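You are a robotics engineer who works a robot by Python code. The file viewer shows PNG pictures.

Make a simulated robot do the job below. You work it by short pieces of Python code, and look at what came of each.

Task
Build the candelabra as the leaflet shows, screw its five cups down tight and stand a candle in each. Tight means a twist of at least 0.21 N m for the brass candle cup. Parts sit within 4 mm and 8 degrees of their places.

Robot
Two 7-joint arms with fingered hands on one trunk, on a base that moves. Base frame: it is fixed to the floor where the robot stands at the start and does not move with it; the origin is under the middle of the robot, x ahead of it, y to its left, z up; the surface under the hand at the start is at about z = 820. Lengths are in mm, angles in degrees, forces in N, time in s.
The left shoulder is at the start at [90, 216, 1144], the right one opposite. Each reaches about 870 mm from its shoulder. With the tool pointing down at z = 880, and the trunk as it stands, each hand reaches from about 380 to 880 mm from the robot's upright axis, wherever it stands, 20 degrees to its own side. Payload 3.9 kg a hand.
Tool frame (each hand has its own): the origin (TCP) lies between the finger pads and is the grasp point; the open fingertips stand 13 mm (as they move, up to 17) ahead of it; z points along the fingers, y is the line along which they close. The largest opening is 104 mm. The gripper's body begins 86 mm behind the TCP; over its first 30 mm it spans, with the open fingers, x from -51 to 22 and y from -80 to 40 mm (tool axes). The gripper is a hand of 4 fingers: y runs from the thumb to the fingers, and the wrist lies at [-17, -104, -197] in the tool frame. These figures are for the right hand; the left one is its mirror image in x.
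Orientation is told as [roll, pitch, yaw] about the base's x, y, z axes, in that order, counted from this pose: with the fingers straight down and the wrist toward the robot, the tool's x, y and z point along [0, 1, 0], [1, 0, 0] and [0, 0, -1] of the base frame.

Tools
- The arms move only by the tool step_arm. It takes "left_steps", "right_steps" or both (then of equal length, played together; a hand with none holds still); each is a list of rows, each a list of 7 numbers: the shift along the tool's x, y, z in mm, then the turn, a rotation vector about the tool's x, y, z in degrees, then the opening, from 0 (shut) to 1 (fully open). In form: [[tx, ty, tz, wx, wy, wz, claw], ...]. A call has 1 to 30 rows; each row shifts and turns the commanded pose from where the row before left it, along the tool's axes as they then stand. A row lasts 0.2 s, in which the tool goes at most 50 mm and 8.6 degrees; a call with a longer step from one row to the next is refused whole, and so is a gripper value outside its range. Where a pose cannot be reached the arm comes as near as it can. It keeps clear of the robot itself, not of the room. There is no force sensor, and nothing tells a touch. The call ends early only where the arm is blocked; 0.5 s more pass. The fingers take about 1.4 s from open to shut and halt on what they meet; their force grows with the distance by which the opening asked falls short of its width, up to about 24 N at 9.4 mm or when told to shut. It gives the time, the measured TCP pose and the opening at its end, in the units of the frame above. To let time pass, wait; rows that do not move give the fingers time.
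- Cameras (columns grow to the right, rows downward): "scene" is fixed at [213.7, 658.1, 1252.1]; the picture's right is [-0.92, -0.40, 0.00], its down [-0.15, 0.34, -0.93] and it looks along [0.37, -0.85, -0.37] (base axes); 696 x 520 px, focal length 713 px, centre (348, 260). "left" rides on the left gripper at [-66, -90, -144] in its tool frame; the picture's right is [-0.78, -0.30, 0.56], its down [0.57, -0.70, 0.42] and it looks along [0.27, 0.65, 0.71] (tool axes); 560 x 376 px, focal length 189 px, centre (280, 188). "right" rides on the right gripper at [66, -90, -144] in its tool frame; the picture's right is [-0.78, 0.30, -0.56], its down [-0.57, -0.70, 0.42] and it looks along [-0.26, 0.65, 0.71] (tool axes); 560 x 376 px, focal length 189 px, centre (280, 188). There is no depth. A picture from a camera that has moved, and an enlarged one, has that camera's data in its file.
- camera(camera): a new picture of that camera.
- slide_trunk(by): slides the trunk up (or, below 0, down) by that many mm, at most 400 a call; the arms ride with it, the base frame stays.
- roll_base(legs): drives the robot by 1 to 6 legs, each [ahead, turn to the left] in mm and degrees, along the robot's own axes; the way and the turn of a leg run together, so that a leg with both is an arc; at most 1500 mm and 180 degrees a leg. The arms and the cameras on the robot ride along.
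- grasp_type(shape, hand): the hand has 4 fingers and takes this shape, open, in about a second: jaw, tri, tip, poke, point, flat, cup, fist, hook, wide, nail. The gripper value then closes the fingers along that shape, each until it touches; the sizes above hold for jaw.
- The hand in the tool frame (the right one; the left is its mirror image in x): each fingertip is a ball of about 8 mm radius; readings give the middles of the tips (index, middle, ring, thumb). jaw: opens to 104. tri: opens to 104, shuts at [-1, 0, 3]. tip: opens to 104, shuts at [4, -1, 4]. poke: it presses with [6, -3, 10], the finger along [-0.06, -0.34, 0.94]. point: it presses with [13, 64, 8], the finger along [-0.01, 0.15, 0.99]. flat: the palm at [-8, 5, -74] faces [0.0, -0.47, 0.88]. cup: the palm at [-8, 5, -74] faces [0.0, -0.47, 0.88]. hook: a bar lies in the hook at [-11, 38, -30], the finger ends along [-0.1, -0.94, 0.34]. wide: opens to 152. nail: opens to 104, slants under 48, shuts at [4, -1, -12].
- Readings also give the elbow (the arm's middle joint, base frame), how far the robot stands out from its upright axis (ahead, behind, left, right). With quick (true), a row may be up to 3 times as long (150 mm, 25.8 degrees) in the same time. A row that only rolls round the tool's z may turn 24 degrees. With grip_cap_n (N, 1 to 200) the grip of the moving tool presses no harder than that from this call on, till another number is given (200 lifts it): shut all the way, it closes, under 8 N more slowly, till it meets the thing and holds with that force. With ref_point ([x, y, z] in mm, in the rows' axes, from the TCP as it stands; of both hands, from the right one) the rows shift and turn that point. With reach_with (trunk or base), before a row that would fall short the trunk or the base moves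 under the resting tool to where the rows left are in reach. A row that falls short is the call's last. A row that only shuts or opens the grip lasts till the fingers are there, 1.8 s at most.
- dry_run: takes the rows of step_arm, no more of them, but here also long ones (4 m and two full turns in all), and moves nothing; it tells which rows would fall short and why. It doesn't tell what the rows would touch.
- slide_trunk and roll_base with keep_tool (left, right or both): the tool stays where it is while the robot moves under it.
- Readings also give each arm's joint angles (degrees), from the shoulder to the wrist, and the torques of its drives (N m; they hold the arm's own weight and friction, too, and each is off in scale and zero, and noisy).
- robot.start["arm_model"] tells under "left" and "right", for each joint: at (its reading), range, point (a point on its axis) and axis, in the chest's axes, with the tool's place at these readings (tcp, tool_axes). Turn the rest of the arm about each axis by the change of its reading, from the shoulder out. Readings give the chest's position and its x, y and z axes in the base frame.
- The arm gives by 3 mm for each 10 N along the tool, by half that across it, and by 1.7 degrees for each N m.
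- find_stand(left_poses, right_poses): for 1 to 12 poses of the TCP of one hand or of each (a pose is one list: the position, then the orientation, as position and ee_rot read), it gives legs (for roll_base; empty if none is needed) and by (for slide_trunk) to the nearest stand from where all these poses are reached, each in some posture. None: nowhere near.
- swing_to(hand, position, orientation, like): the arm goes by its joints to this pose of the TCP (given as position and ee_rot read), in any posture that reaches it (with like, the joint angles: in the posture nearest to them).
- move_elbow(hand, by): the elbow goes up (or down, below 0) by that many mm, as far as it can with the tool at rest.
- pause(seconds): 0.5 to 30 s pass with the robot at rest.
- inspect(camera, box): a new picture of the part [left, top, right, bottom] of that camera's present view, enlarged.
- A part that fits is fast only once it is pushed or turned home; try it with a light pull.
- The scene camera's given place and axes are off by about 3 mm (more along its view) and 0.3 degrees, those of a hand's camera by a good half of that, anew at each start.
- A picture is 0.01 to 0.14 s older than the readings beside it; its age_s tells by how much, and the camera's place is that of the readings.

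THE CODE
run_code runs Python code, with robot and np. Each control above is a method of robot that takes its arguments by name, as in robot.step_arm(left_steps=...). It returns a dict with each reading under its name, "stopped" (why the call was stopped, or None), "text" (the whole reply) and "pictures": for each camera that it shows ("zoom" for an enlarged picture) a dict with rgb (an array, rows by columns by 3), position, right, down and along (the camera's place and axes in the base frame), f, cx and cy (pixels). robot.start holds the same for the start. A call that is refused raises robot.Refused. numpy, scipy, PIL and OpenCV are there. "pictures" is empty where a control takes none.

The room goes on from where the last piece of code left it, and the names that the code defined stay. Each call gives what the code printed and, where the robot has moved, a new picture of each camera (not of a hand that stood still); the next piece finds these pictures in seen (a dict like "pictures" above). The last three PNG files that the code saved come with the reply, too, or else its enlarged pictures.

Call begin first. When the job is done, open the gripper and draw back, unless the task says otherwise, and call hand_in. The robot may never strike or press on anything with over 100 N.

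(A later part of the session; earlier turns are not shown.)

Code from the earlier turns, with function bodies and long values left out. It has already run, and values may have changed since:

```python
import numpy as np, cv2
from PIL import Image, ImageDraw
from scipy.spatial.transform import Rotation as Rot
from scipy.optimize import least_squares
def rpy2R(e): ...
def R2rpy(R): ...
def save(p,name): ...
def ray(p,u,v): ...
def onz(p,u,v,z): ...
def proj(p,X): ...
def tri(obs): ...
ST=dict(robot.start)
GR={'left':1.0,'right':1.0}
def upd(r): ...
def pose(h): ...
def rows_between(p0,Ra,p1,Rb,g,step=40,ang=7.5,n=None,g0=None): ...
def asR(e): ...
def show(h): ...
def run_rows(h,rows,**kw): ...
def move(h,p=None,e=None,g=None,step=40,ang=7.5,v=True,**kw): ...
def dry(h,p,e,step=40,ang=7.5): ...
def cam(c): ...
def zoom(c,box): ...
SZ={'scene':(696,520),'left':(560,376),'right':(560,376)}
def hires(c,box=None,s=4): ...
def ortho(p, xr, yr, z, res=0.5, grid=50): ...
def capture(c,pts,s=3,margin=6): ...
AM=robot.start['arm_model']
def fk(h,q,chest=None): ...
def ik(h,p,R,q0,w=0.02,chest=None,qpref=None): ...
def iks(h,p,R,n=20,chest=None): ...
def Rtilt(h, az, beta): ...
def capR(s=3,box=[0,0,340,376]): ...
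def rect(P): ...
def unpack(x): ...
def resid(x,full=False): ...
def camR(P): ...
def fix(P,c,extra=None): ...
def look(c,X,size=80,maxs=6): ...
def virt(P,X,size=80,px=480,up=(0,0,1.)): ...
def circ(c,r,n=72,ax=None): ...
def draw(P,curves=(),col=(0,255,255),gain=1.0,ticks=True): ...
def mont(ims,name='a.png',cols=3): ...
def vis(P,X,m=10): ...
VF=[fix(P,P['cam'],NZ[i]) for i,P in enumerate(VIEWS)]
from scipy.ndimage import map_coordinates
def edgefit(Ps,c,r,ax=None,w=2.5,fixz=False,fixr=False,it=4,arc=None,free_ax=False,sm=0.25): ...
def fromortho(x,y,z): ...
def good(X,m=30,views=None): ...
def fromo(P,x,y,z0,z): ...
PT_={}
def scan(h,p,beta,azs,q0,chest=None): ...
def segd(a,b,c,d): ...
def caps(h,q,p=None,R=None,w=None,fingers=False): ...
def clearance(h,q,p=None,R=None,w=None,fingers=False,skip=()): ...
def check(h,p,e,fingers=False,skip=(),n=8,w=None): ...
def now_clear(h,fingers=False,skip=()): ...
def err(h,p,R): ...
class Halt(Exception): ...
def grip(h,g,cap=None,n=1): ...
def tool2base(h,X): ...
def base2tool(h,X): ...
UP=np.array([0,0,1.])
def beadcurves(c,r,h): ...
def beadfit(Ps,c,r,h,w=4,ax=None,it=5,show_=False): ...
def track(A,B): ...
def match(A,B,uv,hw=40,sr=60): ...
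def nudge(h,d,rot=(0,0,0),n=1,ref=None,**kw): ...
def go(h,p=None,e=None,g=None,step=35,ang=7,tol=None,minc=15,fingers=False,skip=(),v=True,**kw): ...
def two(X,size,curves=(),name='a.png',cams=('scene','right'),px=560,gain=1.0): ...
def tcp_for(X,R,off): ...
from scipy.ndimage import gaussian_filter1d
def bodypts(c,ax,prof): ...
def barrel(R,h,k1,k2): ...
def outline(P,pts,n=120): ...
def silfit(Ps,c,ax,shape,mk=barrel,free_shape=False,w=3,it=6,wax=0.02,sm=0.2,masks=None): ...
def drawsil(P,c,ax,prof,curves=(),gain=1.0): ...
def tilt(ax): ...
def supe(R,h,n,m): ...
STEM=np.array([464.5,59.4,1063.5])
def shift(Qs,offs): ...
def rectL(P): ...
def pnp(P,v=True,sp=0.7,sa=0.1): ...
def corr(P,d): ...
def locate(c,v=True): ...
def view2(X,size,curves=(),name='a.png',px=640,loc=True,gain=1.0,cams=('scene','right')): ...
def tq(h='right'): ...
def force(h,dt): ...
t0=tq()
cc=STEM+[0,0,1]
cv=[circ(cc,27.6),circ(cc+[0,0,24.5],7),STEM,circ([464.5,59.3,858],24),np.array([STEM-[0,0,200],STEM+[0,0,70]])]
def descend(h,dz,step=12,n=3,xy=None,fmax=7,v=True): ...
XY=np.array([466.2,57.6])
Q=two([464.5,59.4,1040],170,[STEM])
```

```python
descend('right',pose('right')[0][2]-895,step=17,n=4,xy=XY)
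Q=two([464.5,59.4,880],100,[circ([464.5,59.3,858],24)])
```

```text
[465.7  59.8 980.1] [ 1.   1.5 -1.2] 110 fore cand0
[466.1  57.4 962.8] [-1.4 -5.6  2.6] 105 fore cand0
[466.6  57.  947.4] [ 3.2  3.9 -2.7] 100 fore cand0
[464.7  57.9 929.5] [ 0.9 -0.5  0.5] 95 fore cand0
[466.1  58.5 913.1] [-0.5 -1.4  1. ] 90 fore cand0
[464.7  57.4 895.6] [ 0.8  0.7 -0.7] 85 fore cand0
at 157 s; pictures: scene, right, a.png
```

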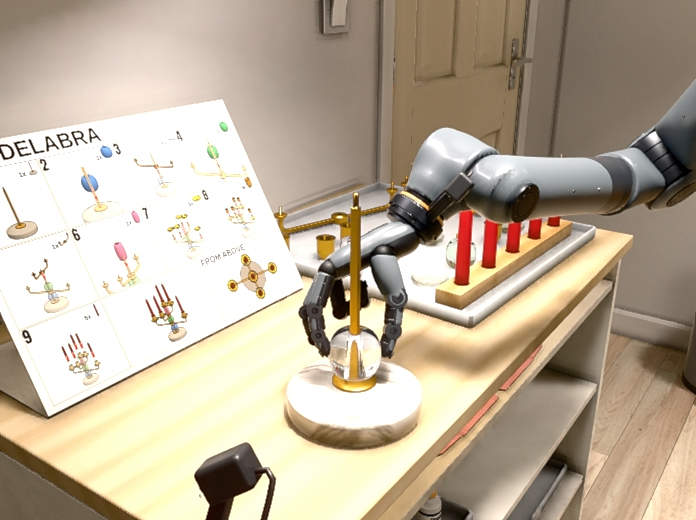

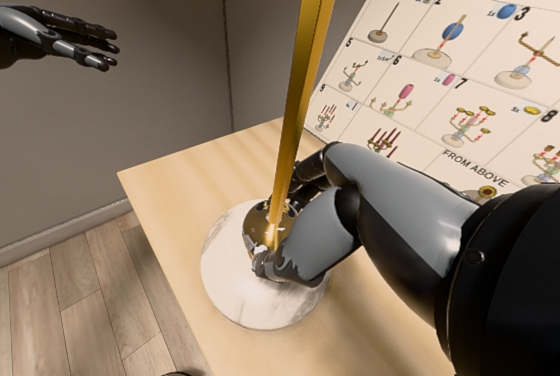

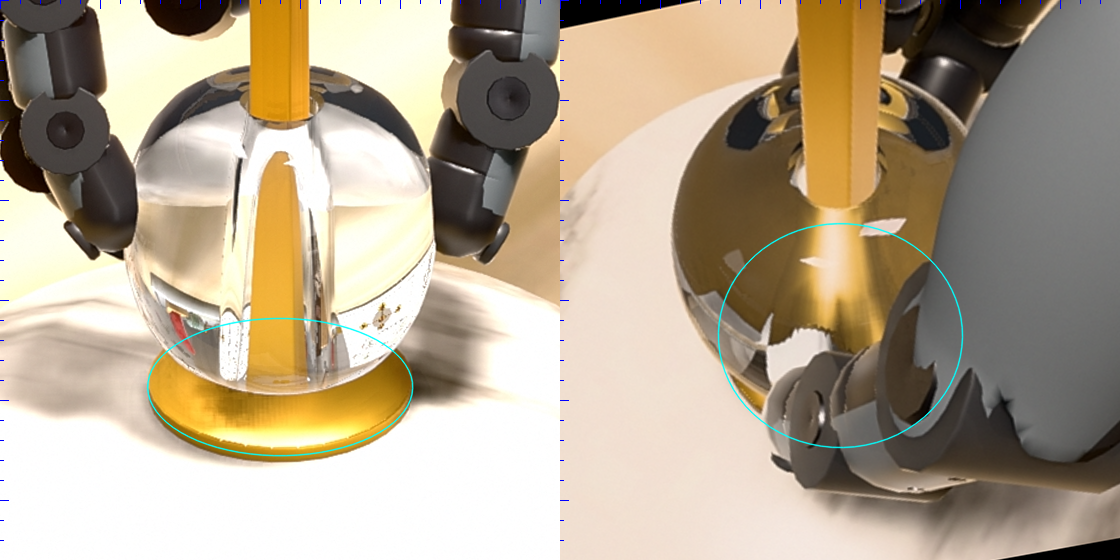

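```python
def settle(h,X,size,steps,dz=1.5,uv=None,hw=60):
    "lower in small steps and print how far the part sinks in the scene picture"
    A=virt(look('scene',X,size),X,size,500);t0=tq(h);k=500/size*abs(A['down'][2])
    for i in range(steps):
        nudge(h,[0,0,-dz]);B=virt(look('scene',X,size),X,size,500)
        m,q=match(A['rgb'],B['rgb'],uv or (250,250),hw,70)
        print('cmd %.1f sunk %.2f side %.2f q %.2f'%(dz*(i+1),m[1]/k,m[0]*size/500,q),ST[h+'_position'],force(h,tq(h)-t0)[:3].round(1))
settle('right',[464.5,59.4,905],80,4,uv=(250,200),hw=80)
```

```text
cmd 1.5 sunk 1.25 side -0.28 q 0.98 [466.9, 57.4, 894.6] [-1.6 -1.2  0.6]
cmd 3.0 sunk 3.37 side -0.29 q 0.97 [466.6, 57.3, 892.7] [-0.4 -1.7  1.1]
cmd 4.5 sunk 4.01 side -0.31 q 0.96 [466.5, 58.6, 891.7] [-1.1 -1.2  1.1]
cmd 6.0 sunk 4.33 side -0.36 q 0.96 [466.7, 58.2, 891.4] [-1.7  0.6  3.9]
at 159 s; pictures: scene, right, 600_zoom.png, 603_zoom.png, 606_zoom.png
```

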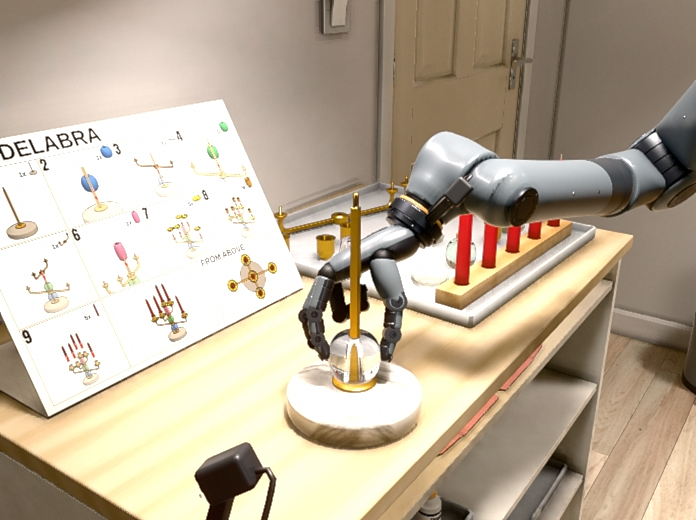

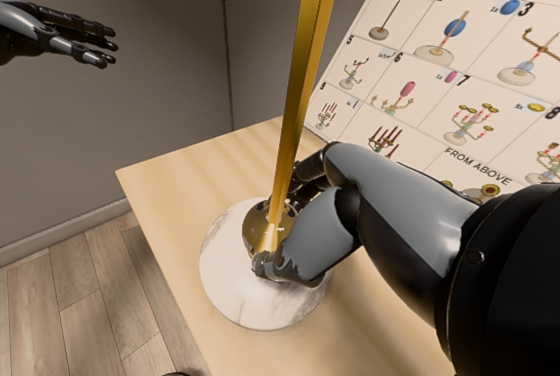

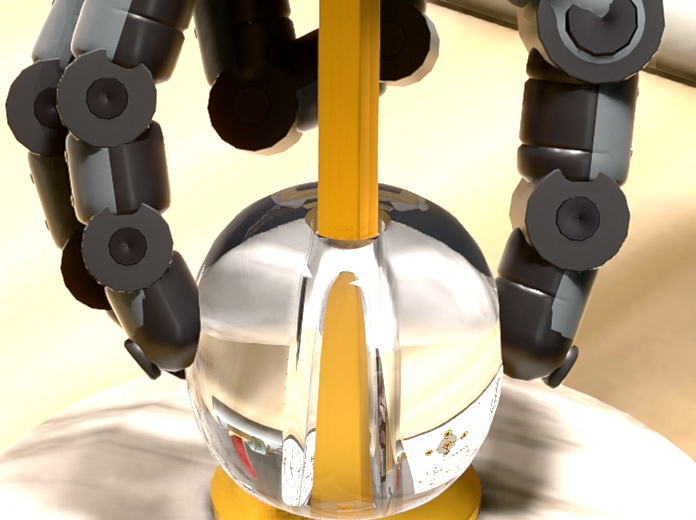

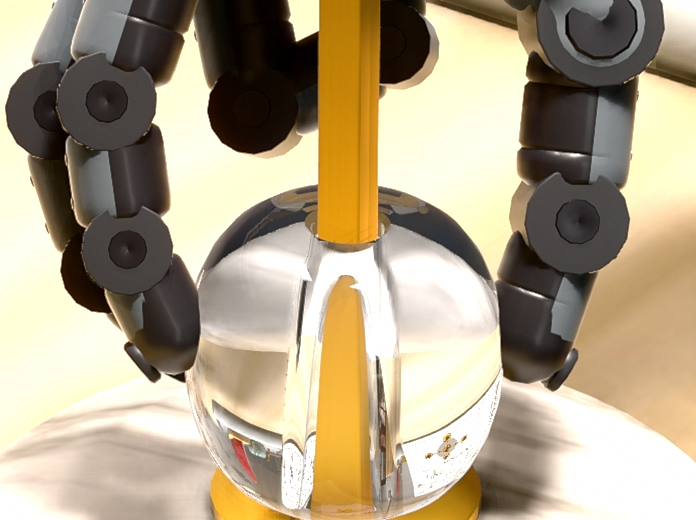

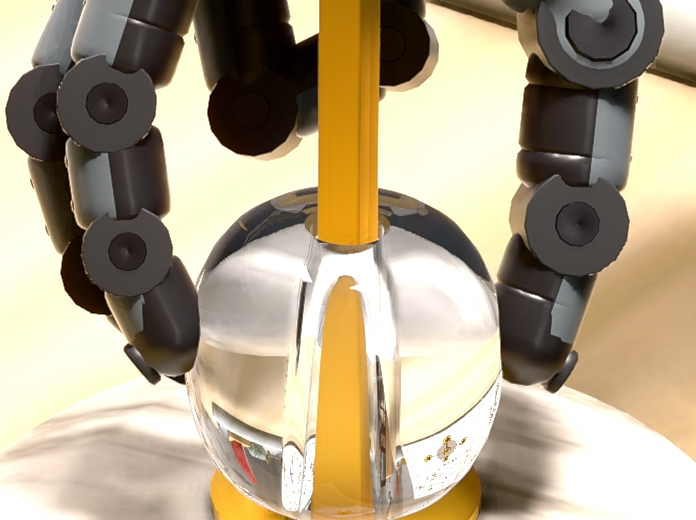

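```python
grip('right',0.6);grip('right',0.75)
a=np.array([np.cos(np.radians(110)),np.sin(np.radians(110)),0])
go('right',pose('right')[0]-25*a+[0,0,60],step=15,skip=('stem',))
go('right',pose('right')[0]-40*a+[0,0,150],skip=('stem',))
Q=two([464.5,59.4,885],100,[circ([464.5,59.3,858],24),circ([464.5,59.4,911],7)])
upd(robot.grasp_type(shape='tip',hand='right'));GR['right']=1
for g in [0.5,0.36,0.3,0.25,0.5]: grip('right',g)
```

```text
width 62.9 [[10.5, 38.6, 4.4], [-10.6, 39.5, 3.6], [-30.4, -7.3, -54.3], [-1.0, -40.4, 2.1]]
width 78.7 [[11.3, 47.0, 4.6], [-10.6, 46.4, 3.9], [-29.7, -7.3, -53.9], [0.7, -48.0, 3.8]]
right [474.7  33.9 948.6] err [ 0.7 -0.2  0.7] [-0.1  0.1 -0. ] w 78.9 q [ 24  39 -48 124  33 -60  58] clear 96 fore cand0
right [ 486.5   -2.2 1098.5] err [ 1.9 -1.5  0.1] [ 0.1 -0.1  0.1] w 79.0 q [ 35  45 -32 133  54 -76  60] clear 111 upper cand2
width 50.7 [[10.5, 32.2, 4.3], [-10.4, -2.5, -46.7], [-29.7, -7.3, -53.9], [0.6, -33.6, 3.0]]
width 38.2 [[8.6, 24.9, 4.2], [-11.0, -3.7, -45.9], [-29.7, -7.3, -53.9], [0.3, -26.8, 2.9]]
width 28.6 [[8.9, 22.6, 5.0], [-10.8, -4.2, -46.0], [-29.7, -7.3, -53.9], [-0.1, -23.0, 2.8]]
width 27.8 [[8.6, 20.2, 4.3], [-10.7, -3.6, -45.5], [-29.7, -7.3, -53.9], [0.0, -22.0, 2.9]]
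width 50.2 [[10.2, 32.7, 4.5], [-10.7, -3.6, -45.5], [-29.7, -7.3, -53.9], [-0.6, -35.9, 3.2]]
at 171 s; pictures: scene, right, a.png
```

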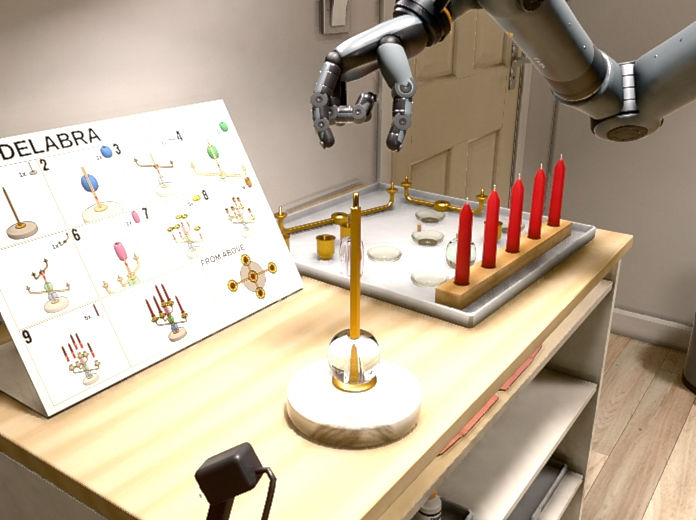

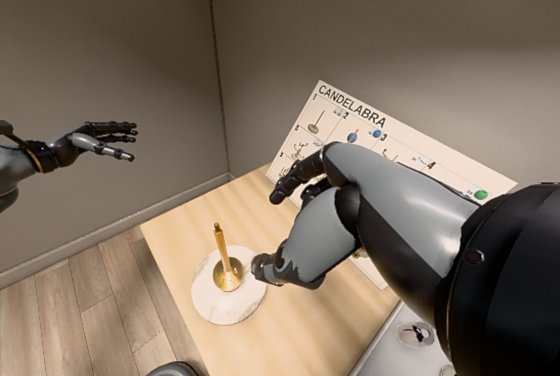

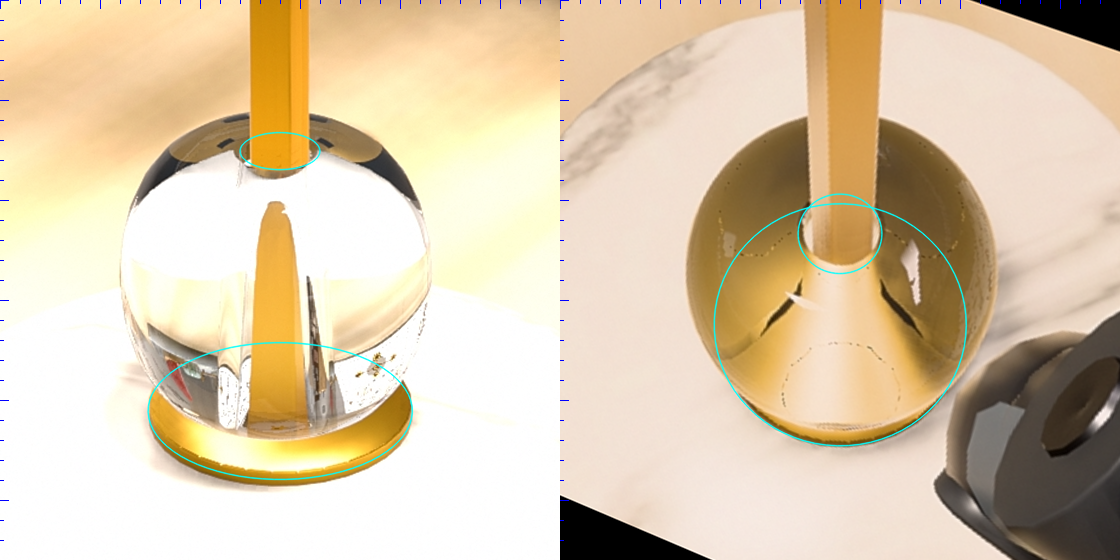

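```python
u=np.array([8.6,48,1.7]);u/=np.linalg.norm(u)
k=np.cross(u,[0,1.,0]);Rc=Rot.from_rotvec(k/np.linalg.norm(k)*np.arcsin(np.linalg.norm(k))).as_matrix()
OFFT=np.array([4.3,-0.5,3.6])
def Rpinch(az,beta=68): return Rtilt('right',az,beta)@Rc
rg=np.array(AM['right']['range'])
def reach(p,R,chz,q0=[20,45,-10,100,60,-70,30]):
    ch=np.array([0,0,chz]);q,e=ik('right',np.array(p,float),R,np.array(q0,float),w=0.03,chest=ch,qpref=rg.mean(1))
    return '%s err %.1f margin %.0f elbow %s'%(np.round(q),e,np.min(np.minimum(q-rg[:,0],rg[:,1]-q)),np.round(fk('right',q,ch)[2][3]))
print(ST['chest position'])
for sk in [0,15,25]:
  for chz in [1170,1250]:
    print(sk,chz,'pick',reach([728,-493,838],Rpinch(61.6+sk),chz))
    print(sk,chz,'top ',reach([464,59,1080],Rpinch(87+sk),chz))
    print(sk,chz,'low ',reach([464,59,920],Rpinch(87+sk),chz))
```

```text
[1.0, 0.3, 1247.3]
0 1170 pick [ 39.  30.   9.  52.  23. -57.  32.] err 0.0 margin 50 elbow [ 281. -349. 1004.]
0 1170 top  [  57.   28.  -47.  132.   35. -112.  104.] err 0.1 margin 3 elbow [ 341. -291. 1056.]
0 1170 low  [  9.  -4. -46. 120. -19. -94.  63.] err 0.0 margin 19 elbow [ 135. -178.  890.]
0 1250 pick [ 43.  28.  10.  34.  24. -43.  26.] err 0.0 margin 32 elbow [ 299. -333. 1095.]
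0 1250 top  [  20.  -10.  -42.  123.  -18. -108.   60.] err 0.0 margin 7 elbow [ 180. -145.  991.]
0 1250 low  [  0.  -2. -47. 114. -22. -80.  65.] err 0.0 margin 21 elbow [  93. -193.  962.]
15 1170 pick [ 45.  34.  10.  41.  38. -57.   8.] err 0.0 margin 39 elbow [ 300. -359. 1037.]
15 1170 top  [  45.   14.  -36.  130.   27. -112.   76.] err 0.1 margin 3 elbow [ 306. -246.  989.]
15 1170 low  [ 16.   9. -44. 124.   2. -91.  60.] err 0.0 margin 20 elbow [ 175. -240.  898.]
15 1250 pick [ 52.  40. -35.  21.  82. -36.   2.] err 5.0 margin 19 elbow [ 317. -358. 1146.]
15 1250 top  [  27.    6.  -40.  128.    8. -105.   62.] err 0.0 margin 10 elbow [ 226. -219. 1002.]
15 1250 low  [  7.   9. -46. 117.  -4. -78.  57.] err 0.0 margin 27 elbow [ 127. -244.  966.]
25 1170 pick [ 57.  40.  -5.  21.  61. -54. -11.] err 0.8 margin 19 elbow [ 326. -363. 1096.]
25 1170 top  [ 51.  29. -38. 132.  45. -99.  76.] err 0.1 margin 12 elbow [ 322. -310. 1034.]
25 1170 low  [ 23.  19. -45. 126.  17. -86.  59.] err 0.0 margin 18 elbow [ 209. -290.  921.]
25 1250 pick [ 52.  42. -33.  21.  88. -39. -11.] err 17.0 margin 19 elbow [ 315. -363. 1150.]
25 1250 top  [ 35.  22. -41. 130.  28. -95.  67.] err 0.1 margin 14 elbow [ 267. -295. 1042.]
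25 1250 low  [ 13.  17. -47. 119.  10. -75.  54.] err 0.0 margin 25 elbow [ 159. -284.  979.]
at 171 s; pictures: none, as the robot has not moved
```

```python
go('right',[580,-300,1130],Rpinch(90))
upd(robot.slide_trunk(by=-80));print(ST['chest position'])
Rh=Rpinch(81.6)
HUB=np.array([727.7,-493.3,837.])
pg=tcp_for(HUB,Rh,OFFT)
go('right',pg+[0,0,140],Rh,g=0.5)
go('right',pg+[0,0,35],Rh,tol=0.9,step=20)
cv=[circ(PT_['hubL'],14.5),tool2base('right',OFFT)-[0,0,35-6]]
Q=two(HUB+[0,0,15],110,cv)
```

```text
right [ 580.7 -303.5 1132.5] err [-0.7  3.5 -2.5] [-0.   0.2  0.1] w 50.3 q [ 20  65  -1 119  65 -79  52] clear 190 upper cand4
[0.8, 0.2, 1167.3]
right [ 723.5 -499.6  978.1] err [3.  1.1 0.6] [-0.  -0.2 -0.3] w 50.3 q [ 49  55 -15  54  66 -66  17] clear 88 fore cand3
right [ 725.7 -498.6  874.3] err [ 0.8  0.1 -0.6] [-0.  -0.2  0.3] w 50.3 q [ 46  49 -16  45  65 -56  11] clear 42 fore cand3
at 179 s; pictures: scene, right, left, a.png
```

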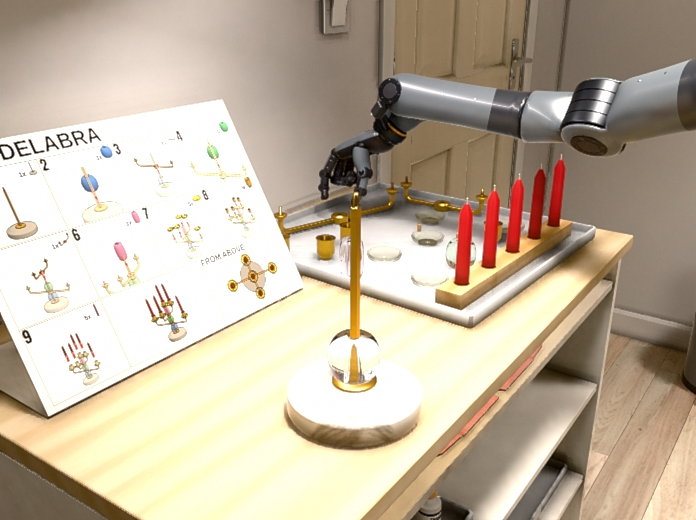

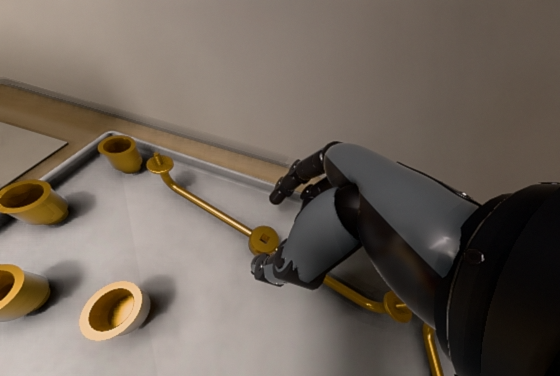

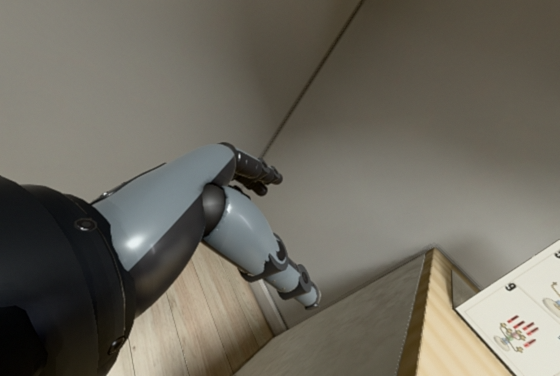

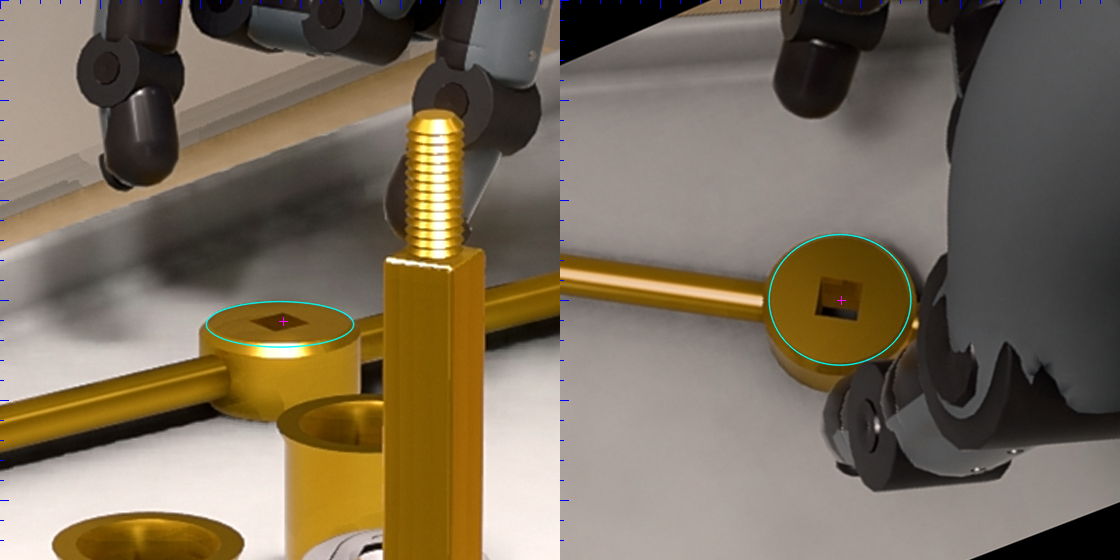

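```python
go('right',pg+[0,0,0.5],Rh,tol=0.7,step=9,minc=8)
def armcurves(hub,az,half,ax=UP):
    "hub: centre of the hub's top face"
    ax=np.array(ax,float);ax/=np.linalg.norm(ax);a=np.array([np.cos(np.radians(az)),np.sin(np.radians(az)),0]);a-=ax*(a@ax);a/=np.linalg.norm(a);b=np.cross(ax,a)
    sq=np.array([hub+4.3*(i*a+j*b) for i,j in [(1,1),(1,-1),(-1,-1),(-1,1),(1,1)]])
    return [circ(hub,14.5,ax=ax),sq,circ(hub+half*a+26*ax,11.8,ax=ax),circ(hub-half*a+26*ax,11.8,ax=ax)]
cv=armcurves(PT_['hubL'],61.6,130)+[tool2base('right',t) for t in np.array(ST['right_fingertips'])[[0,3]]]
Q=two(HUB+[0,0,5],90,cv,'a.png')
grip('right',0.37,cap=7);grip('right',0,cap=7);grip('right',0,cap=200,n=3)
Q=two(HUB+[0,0,5],90,cv[:4]+[tool2base('right',t) for t in np.array(ST['right_fingertips'])[[0,3]]],'b.png')
```

```text
right [ 727.  -498.6  838.2] err [-0.5  0.1  1. ] [-0.2  0.2 -0.3] w 50.3 q [ 48  45 -16  36  67 -52   4] clear 29 fore cand2
width 39.3 [[9.6, 26.3, 4.2], [-10.9, -3.9, -45.8], [-29.7, -7.3, -53.9], [0.6, -27.5, 2.6]]
width 26.0 [[8.3, 17.8, 4.3], [-11.4, -2.8, -49.9], [-30.0, -6.6, -58.6], [-1.0, -21.0, 2.8]]
width 20.2 [[7.9, 16.9, 4.3], [-11.4, -2.6, -56.8], [-29.4, -4.9, -64.2], [-4.4, -19.1, 1.7]]
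at 185 s; pictures: scene, right, a.png, b.png
```

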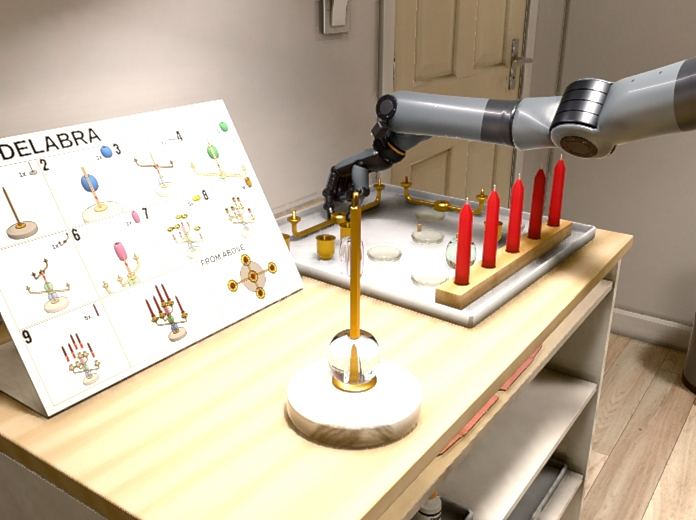

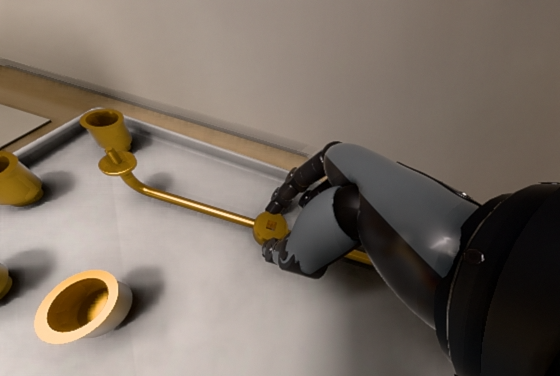

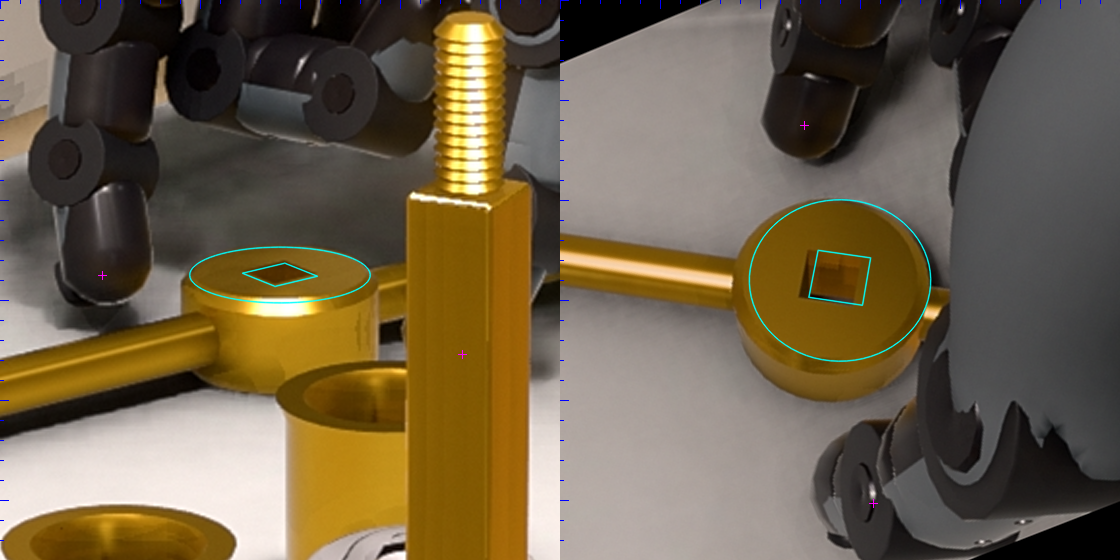

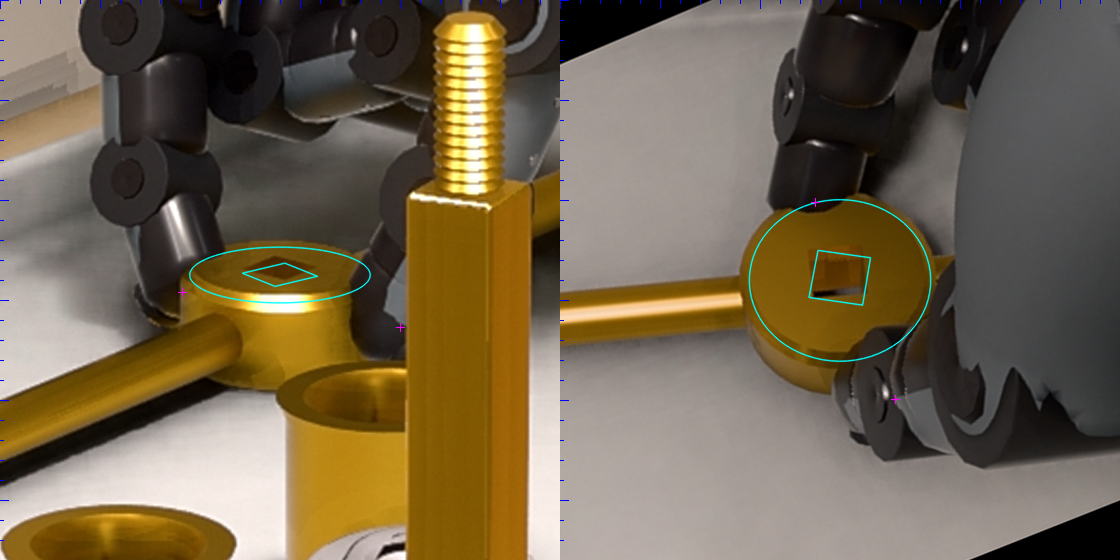

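```python
grip('right',0,cap=15,n=2)
A=look('right',HUB+[0,0,5],90)
upd(robot.pause(seconds=2));print(ST['right_grip_width'],ST['right_fingertips'])
B=look('right',HUB+[0,0,5],90)
nudge('right',[0,0,6],n=3);print(ST['right_grip_width'],ST['right_fingertips'])
C=look('right',HUB+[0,0,5],90)
upd(robot.pause(seconds=2));print(ST['right_grip_width'],ST['right_fingertips'])
D=look('right',HUB+[0,0,5],90)
mont([draw(virt(P,HUB+[0,0,5],80,400),cv[:2]) for P in [A,B,C,D]],'a.png',4)
Image.fromarray(draw(look('scene',HUB+[0,0,15],170),cv[:4])).save('b.png')
```

```text
width 21.1 [[7.9, 16.9, 4.3], [-11.4, -2.6, -56.8], [-29.4, -4.9, -64.2], [-0.8, -19.3, 2.0]]
20.7 [[7.9, 16.9, 4.3], [-11.4, -2.6, -56.8], [-29.4, -4.9, -64.2], [1.5, -20.0, 2.9]]
20.6 [[7.9, 16.9, 4.3], [-11.4, -2.6, -56.8], [-29.4, -4.9, -64.2], [1.5, -20.0, 2.9]]
20.6 [[7.9, 16.9, 4.3], [-11.4, -2.6, -56.8], [-29.4, -4.9, -64.2], [0.6, -20.6, 3.1]]
at 191 s; pictures: scene, right, a.png, b.png
```

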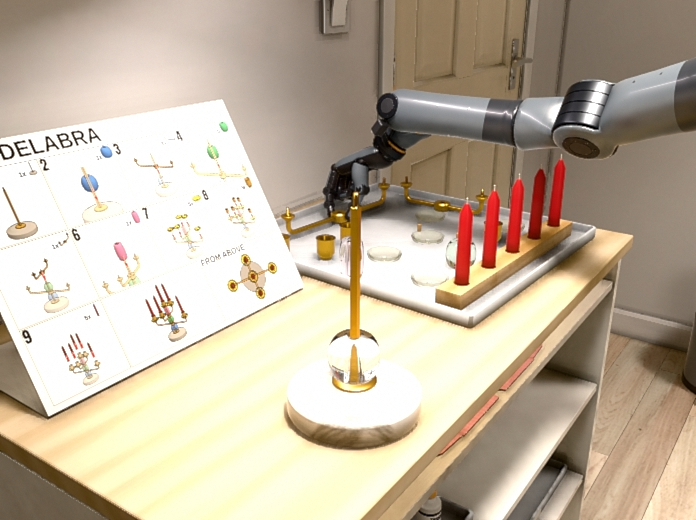

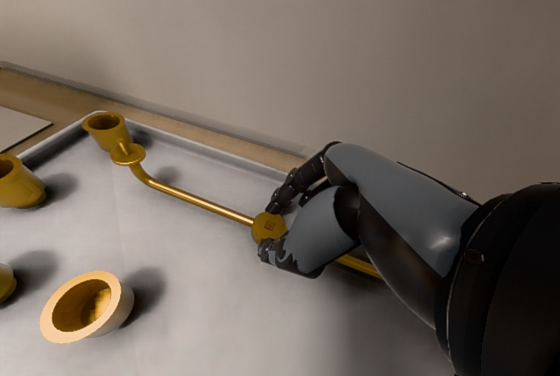

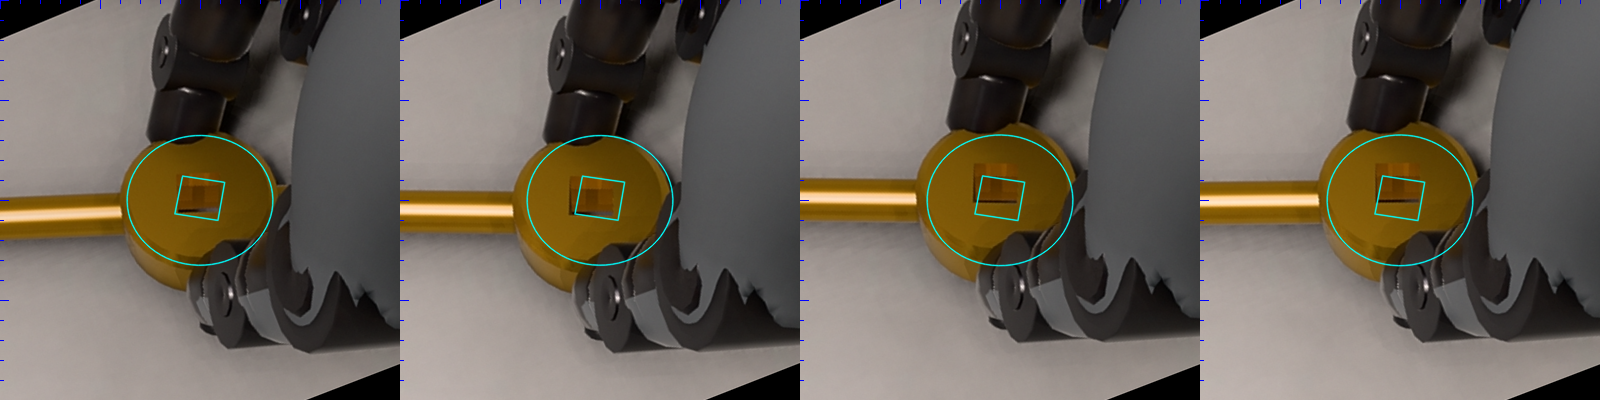

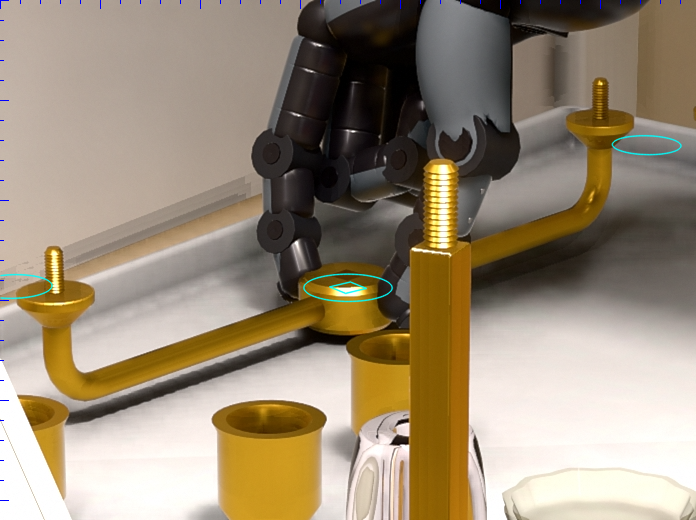

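```python
lib10=r'''
def rev(prof,o=(0,0,0),ax=(0,0,1)): return bodypts(o,ax,prof)
def armmodel(half):
    M=[rev([(-16,15),(-15,15.9),(-1.5,15.9),(0,14.5)])]
    for s in (1,-1):
        M+=[rev([(20,4.5),(half-18,4.5)],(0,0,-8),(s,0,0)),rev([(16,4.5),(23.5,11.8),(26,11.8)],(s*half,0,0)),rev([(29,2.85),(40,2.85),(41,2)],(s*half,0,0))]
    return M
def gold(P):
    if 'gold' not in P:
        I=P['rgb'].astype(np.float32);P['gold']=(I[...,0]-I[...,2])/(I[...,0]+I[...,2]+25)
    return P['gold']
def rigidfit(Ps,M,p,R,w=4,it=6,thr=0.22,chan=gold,wt=(0.01,0.01),wmin=0.8,keep=None):
    x=np.zeros(6);p=np.array(p,float)
    T=lambda y,X:X@(Rot.from_rotvec(np.radians(y[3:])).as_matrix()@R).T+p+y[:3]
    for k in range(it):
        obs=[]
        for P in Ps:
            G=chan(P);H,W=G.shape
            for X in M:
                Y=T(x,X);dep=(Y-P['position'])@P['along']
                if dep.min()<15: continue
                E,N=outline(P,Y,60);s=P['f']/dep.mean();ds=np.arange(-w-.6,w+.6,0.05)
                S=E[:,None]+N[:,None]*ds[None,:,None]*s-0.5
                ins=(S[...,0].min(1)>0)&(S[...,0].max(1)<W-1)&(S[...,1].min(1)>0)&(S[...,1].max(1)<H-1)
                if not ins.any(): continue
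                I=map_coordinates(G,[S[...,1],S[...,0]],order=1,mode='nearest')
                blk=map_coordinates(P['rgb'].max(2).astype(np.float32),[S[...,1],S[...,0]],order=1,mode='nearest').min(1)>1
                g=-gaussian_filter1d(I,4,axis=1,order=1,mode='nearest');j=(g*np.exp(-0.5*(ds/w)**2)).argmax(1);r_=np.arange(len(j))
                a=I[r_,np.clip(j-14,0,None)];b=I[r_,np.clip(j+14,None,len(ds)-1)]
                ok=ins&blk&(a-b>thr)&(j>8)&(j<len(ds)-9)
                if keep is not None: ok&=keep(P,E,N)
                if ok.sum()>2: obs.append((P,X,(E+N*ds[j][:,None]*s)[ok],N[ok],s))
        def f(y):
            return np.r_[np.concatenate([((proj(P,T(y,X))@N.T).max(0)-(E*N).sum(1))/s for P,X,E,N,s in obs]),y[:3]*wt[0],y[3:]*wt[1]]
        so=least_squares(f,x+1e-4,loss='cauchy',f_scale=0.25);x=so.x;w=max(w*0.65,wmin)
    r=so.fun[:-6]
    return p+x[:3],Rot.from_rotvec(np.radians(x[3:])).as_matrix()@R,(len(r),round(float(np.median(np.abs(r))),2))
def drawM(P,M,p,R,curves=(),gain=1.0):
    im=draw(P,curves,gain=gain)
    for X in M:
        Y=X@R.T+p
        if ((Y-P['position'])@P['along']).min()<15: continue
        for e in outline(P,Y,40)[0]:
            if np.abs(e).max()<1e4: cv2.circle(im,tuple(int(a) for a in np.round((e-0.5)*16)),16,(0,60,255),-1,cv2.LINE_AA,4)
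    return im
def Rz(a): return Rot.from_euler('z',a,degrees=True).as_matrix()
def armstate(p,R): return 'hub %s az %.1f tilt %s'%(p,np.degrees(np.arctan2(R[1,0],R[0,0])),tilt(R[:,2]))
def snap(c,pts,s=4,m=8):
    b=fix(cam(c),c);pts=np.array(pts,float);pts=pts[(pts-b['position'])@b['along']>20];uv=proj(b,pts);W,H=SZ[c]
    box=[max(0,uv[:,0].min()-m),max(0,uv[:,1].min()-m),min(W,uv[:,0].max()+m),min(H,uv[:,1].max()+m)]
    if c=='right': box[2]=min(box[2],340)
    return fix(hires(c,box,s),c)
'''
open('lib10.py','w').write(lib10); exec(lib10)
ML=armmodel(130);MS=armmodel(81)
print('check on tray:',*[armstate(*rigidfit([VF[i] for i in [8,9,10,11]],M_,PT_[k],Rz(az),w=2)[:2]) for M_,k,az in [(ML,'hubL',61.6),(MS,'hubS',-9.9)]],sep='\n')
nudge('right',[0,0,30],n=6);upd(robot.pause(seconds=1));print(ST['right_grip_width'],ST['right_fingertips'])
p_=tool2base('right',OFFT)+[0,0,6];R_=Rz(70)
allp=np.concatenate(ML)[::20]
Ps=[snap('scene',allp@R_.T+p_,5,12),snap('right',allp@R_.T+p_,4,15)]
p_,R_,q_=rigidfit(Ps,ML,p_,R_,w=8,it=9);print(armstate(p_,R_),q_)
Image.fromarray(drawM(Ps[0],ML,p_,R_)).save('a.png');Image.fromarray(drawM(Ps[1],ML,p_,R_)).save('b.png')
```

```text
check on tray:
hub [ 727.57 -493.25  842.62] az 61.6 tilt [-0.    0.02]
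hub [ 574.32 -645.69  843.06] az -10.1 tilt [-0.07 -0.18]
20.6 [[7.9, 16.9, 4.3], [-11.4, -2.6, -56.8], [-29.4, -4.9, -64.2], [0.6, -20.6, 3.1]]
hub [ 726.35 -490.99  878.47] az 72.4 tilt [1.47 0.15] (440, 0.24)
at 194 s; pictures: scene, right, a.png, b.png
```

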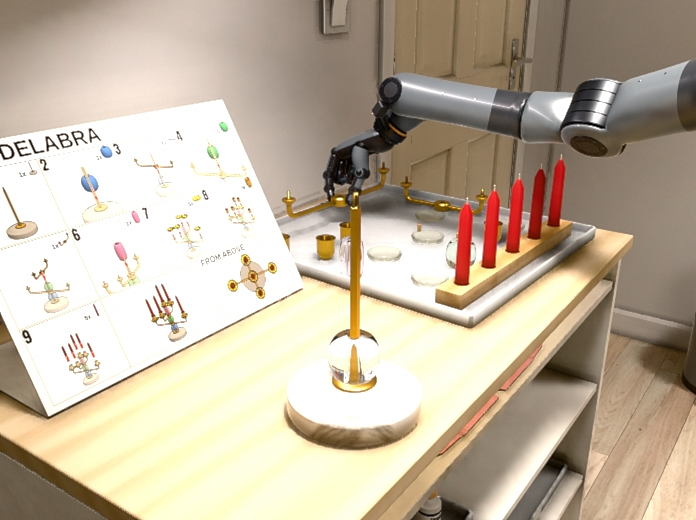

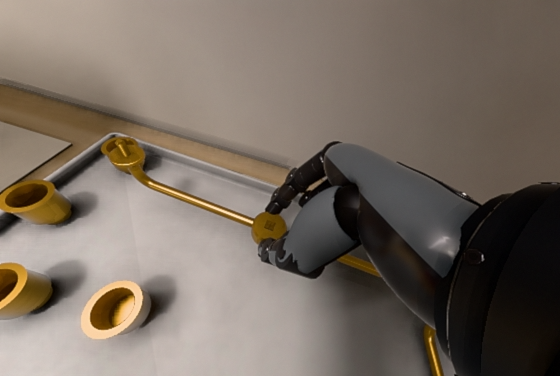

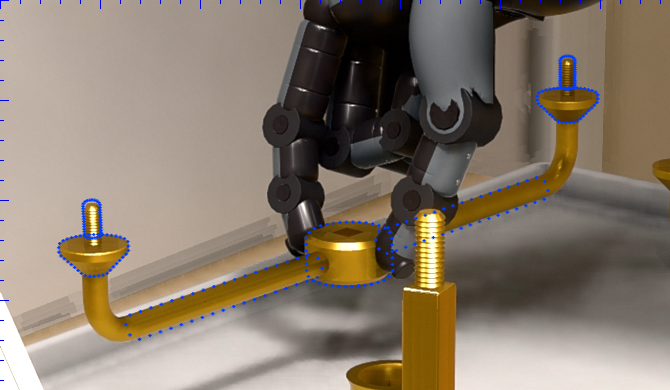

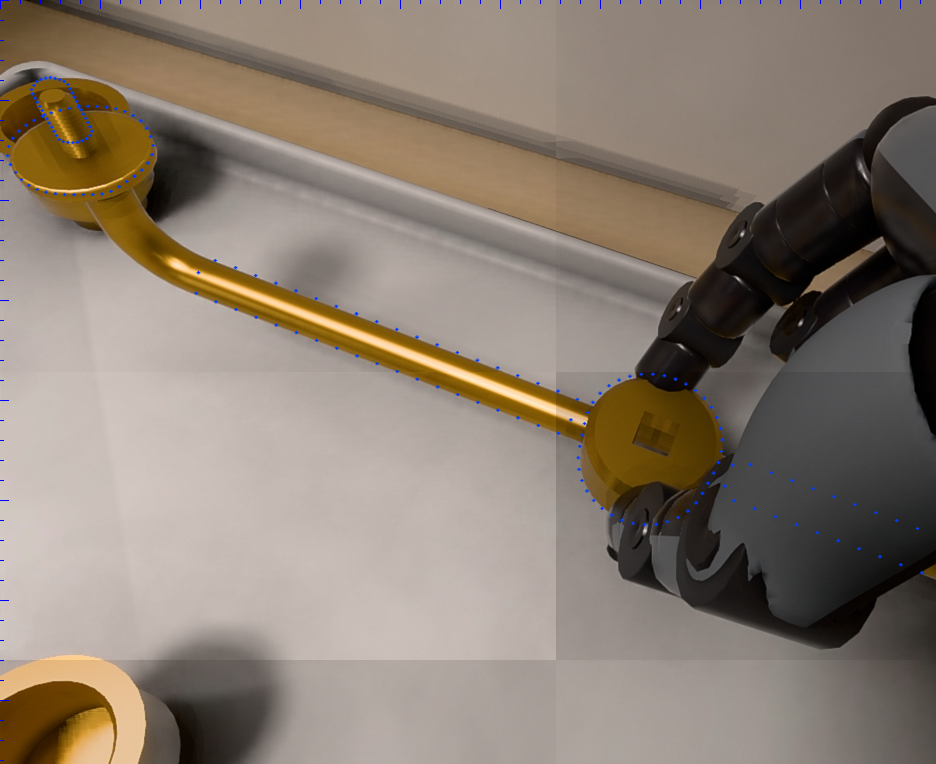

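```python
def armmodel(half):
    M=[rev([(-16,14.6),(-15,15.65),(-1.3,15.65),(0,14.4)])]
    for s in (1,-1):
        M+=[rev([(20,4.2),(half-18,4.2)],(0,0,-8),(s,0,0)),rev([(16,4.5),(23.5,11.7),(25.8,11.7)],(s*half,0,0)),rev([(29,2.8),(39.6,2.8),(40.5,1.9)],(s*half,0,0))]
    return M
ML=armmodel(130);MS=armmodel(81)
def inhand(p,R,h='right'):
    pt,Rt=pose(h);return Rt.T@(np.array(p)-pt),Rt.T@R
def held(H,h='right'):
    pt,Rt=pose(h);return pt+Rt@H[0],Rt@H[1]
def toolfor(H,p,R):
    Rt=R@H[1].T;return np.array(p,float)-Rt@H[0],Rt
H=inhand(p_,R_)
go('right',*toolfor(H,[690,-460,1040],Rz(72)),step=15,ang=3)
upd(robot.slide_trunk(by=120));show('right')
go('right',*toolfor(H,[560,-250,1130],Rz(85)),step=20,ang=3)
go('right',*toolfor(H,[470,45,1105],Rz(87)),step=20,ang=3)
upd(robot.pause(seconds=1));print(ST['right_grip_width'],ST['right_fingertips'])
def measure_arm(M,H,w=5,loc=True,show_=True,s=5):
    p_,R_=held(H);allp=np.concatenate(M)[::20]@R_.T+p_
    Ps=[snap('scene',np.vstack([allp,STEM-[0,0,30]]),s,10),snap('right',np.vstack([allp,[464.5,59.4,858]]),s,22)]
    if loc: Ps[1]=corr(Ps[1],locate('right'))
    p_,R_,q_=rigidfit(Ps,M,p_,R_,w=w,it=8);print(armstate(p_,R_),q_)
    if show_:
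        cv=[STEM,circ([464.5,59.3,858],24)]
        Image.fromarray(drawM(Ps[0],M,p_,R_,cv)).save('a.png');Image.fromarray(drawM(Ps[1],M,p_,R_,cv)).save('b.png')
    return p_,R_,Ps
p_,R_,Ps=measure_arm(ML,H)
```

```text
right [ 690.6 -467.8 1036.2] err [-0.5  0.8  0. ] [-0.2 -0.1  0.3] w 20.6 q [ 40  62  -9  76  66 -72  31] clear 100 fore cand3
right [ 691.5 -468.2 1155.3] [ 22.8   0.7 -19. ] w 20.6 q [ 39.5  62.1  -9.4  76.2  66.2 -71.2  30.8] elb [ 237.8 -453.8 1213.7] t 198.6
right [ 560.3 -256.1 1127.1] err [ 1.4 -0.7 -0.9] [0.4 0.1 0.1] w 20.4 q [ 15  62  -5 126  59 -74  54] clear 212 fore cand3
right [ 471.4   39.9 1101.8] err [ 0.5 -1.6 -0.6] [ 0.   0.4 -0.2] w 20.4 q [ 40  35 -52 134  23 -92  91] clear 94 palm stem
20.4 [[7.9, 16.9, 4.3], [-11.4, -2.6, -56.8], [-29.4, -4.9, -64.2], [-0.1, -18.7, 3.2]]
pnp 113 [-0.92 -0.21  1.21  0.03  0.03 -0.09] res 0.02 sd [0.16 0.35 0.2  0.02 0.03 0.04]
hub [ 471.69   44.74 1104.47] az 90.0 tilt [3.96 1.14] (228, 0.1)
at 207 s; pictures: scene, right, left, a.png, b.png
```

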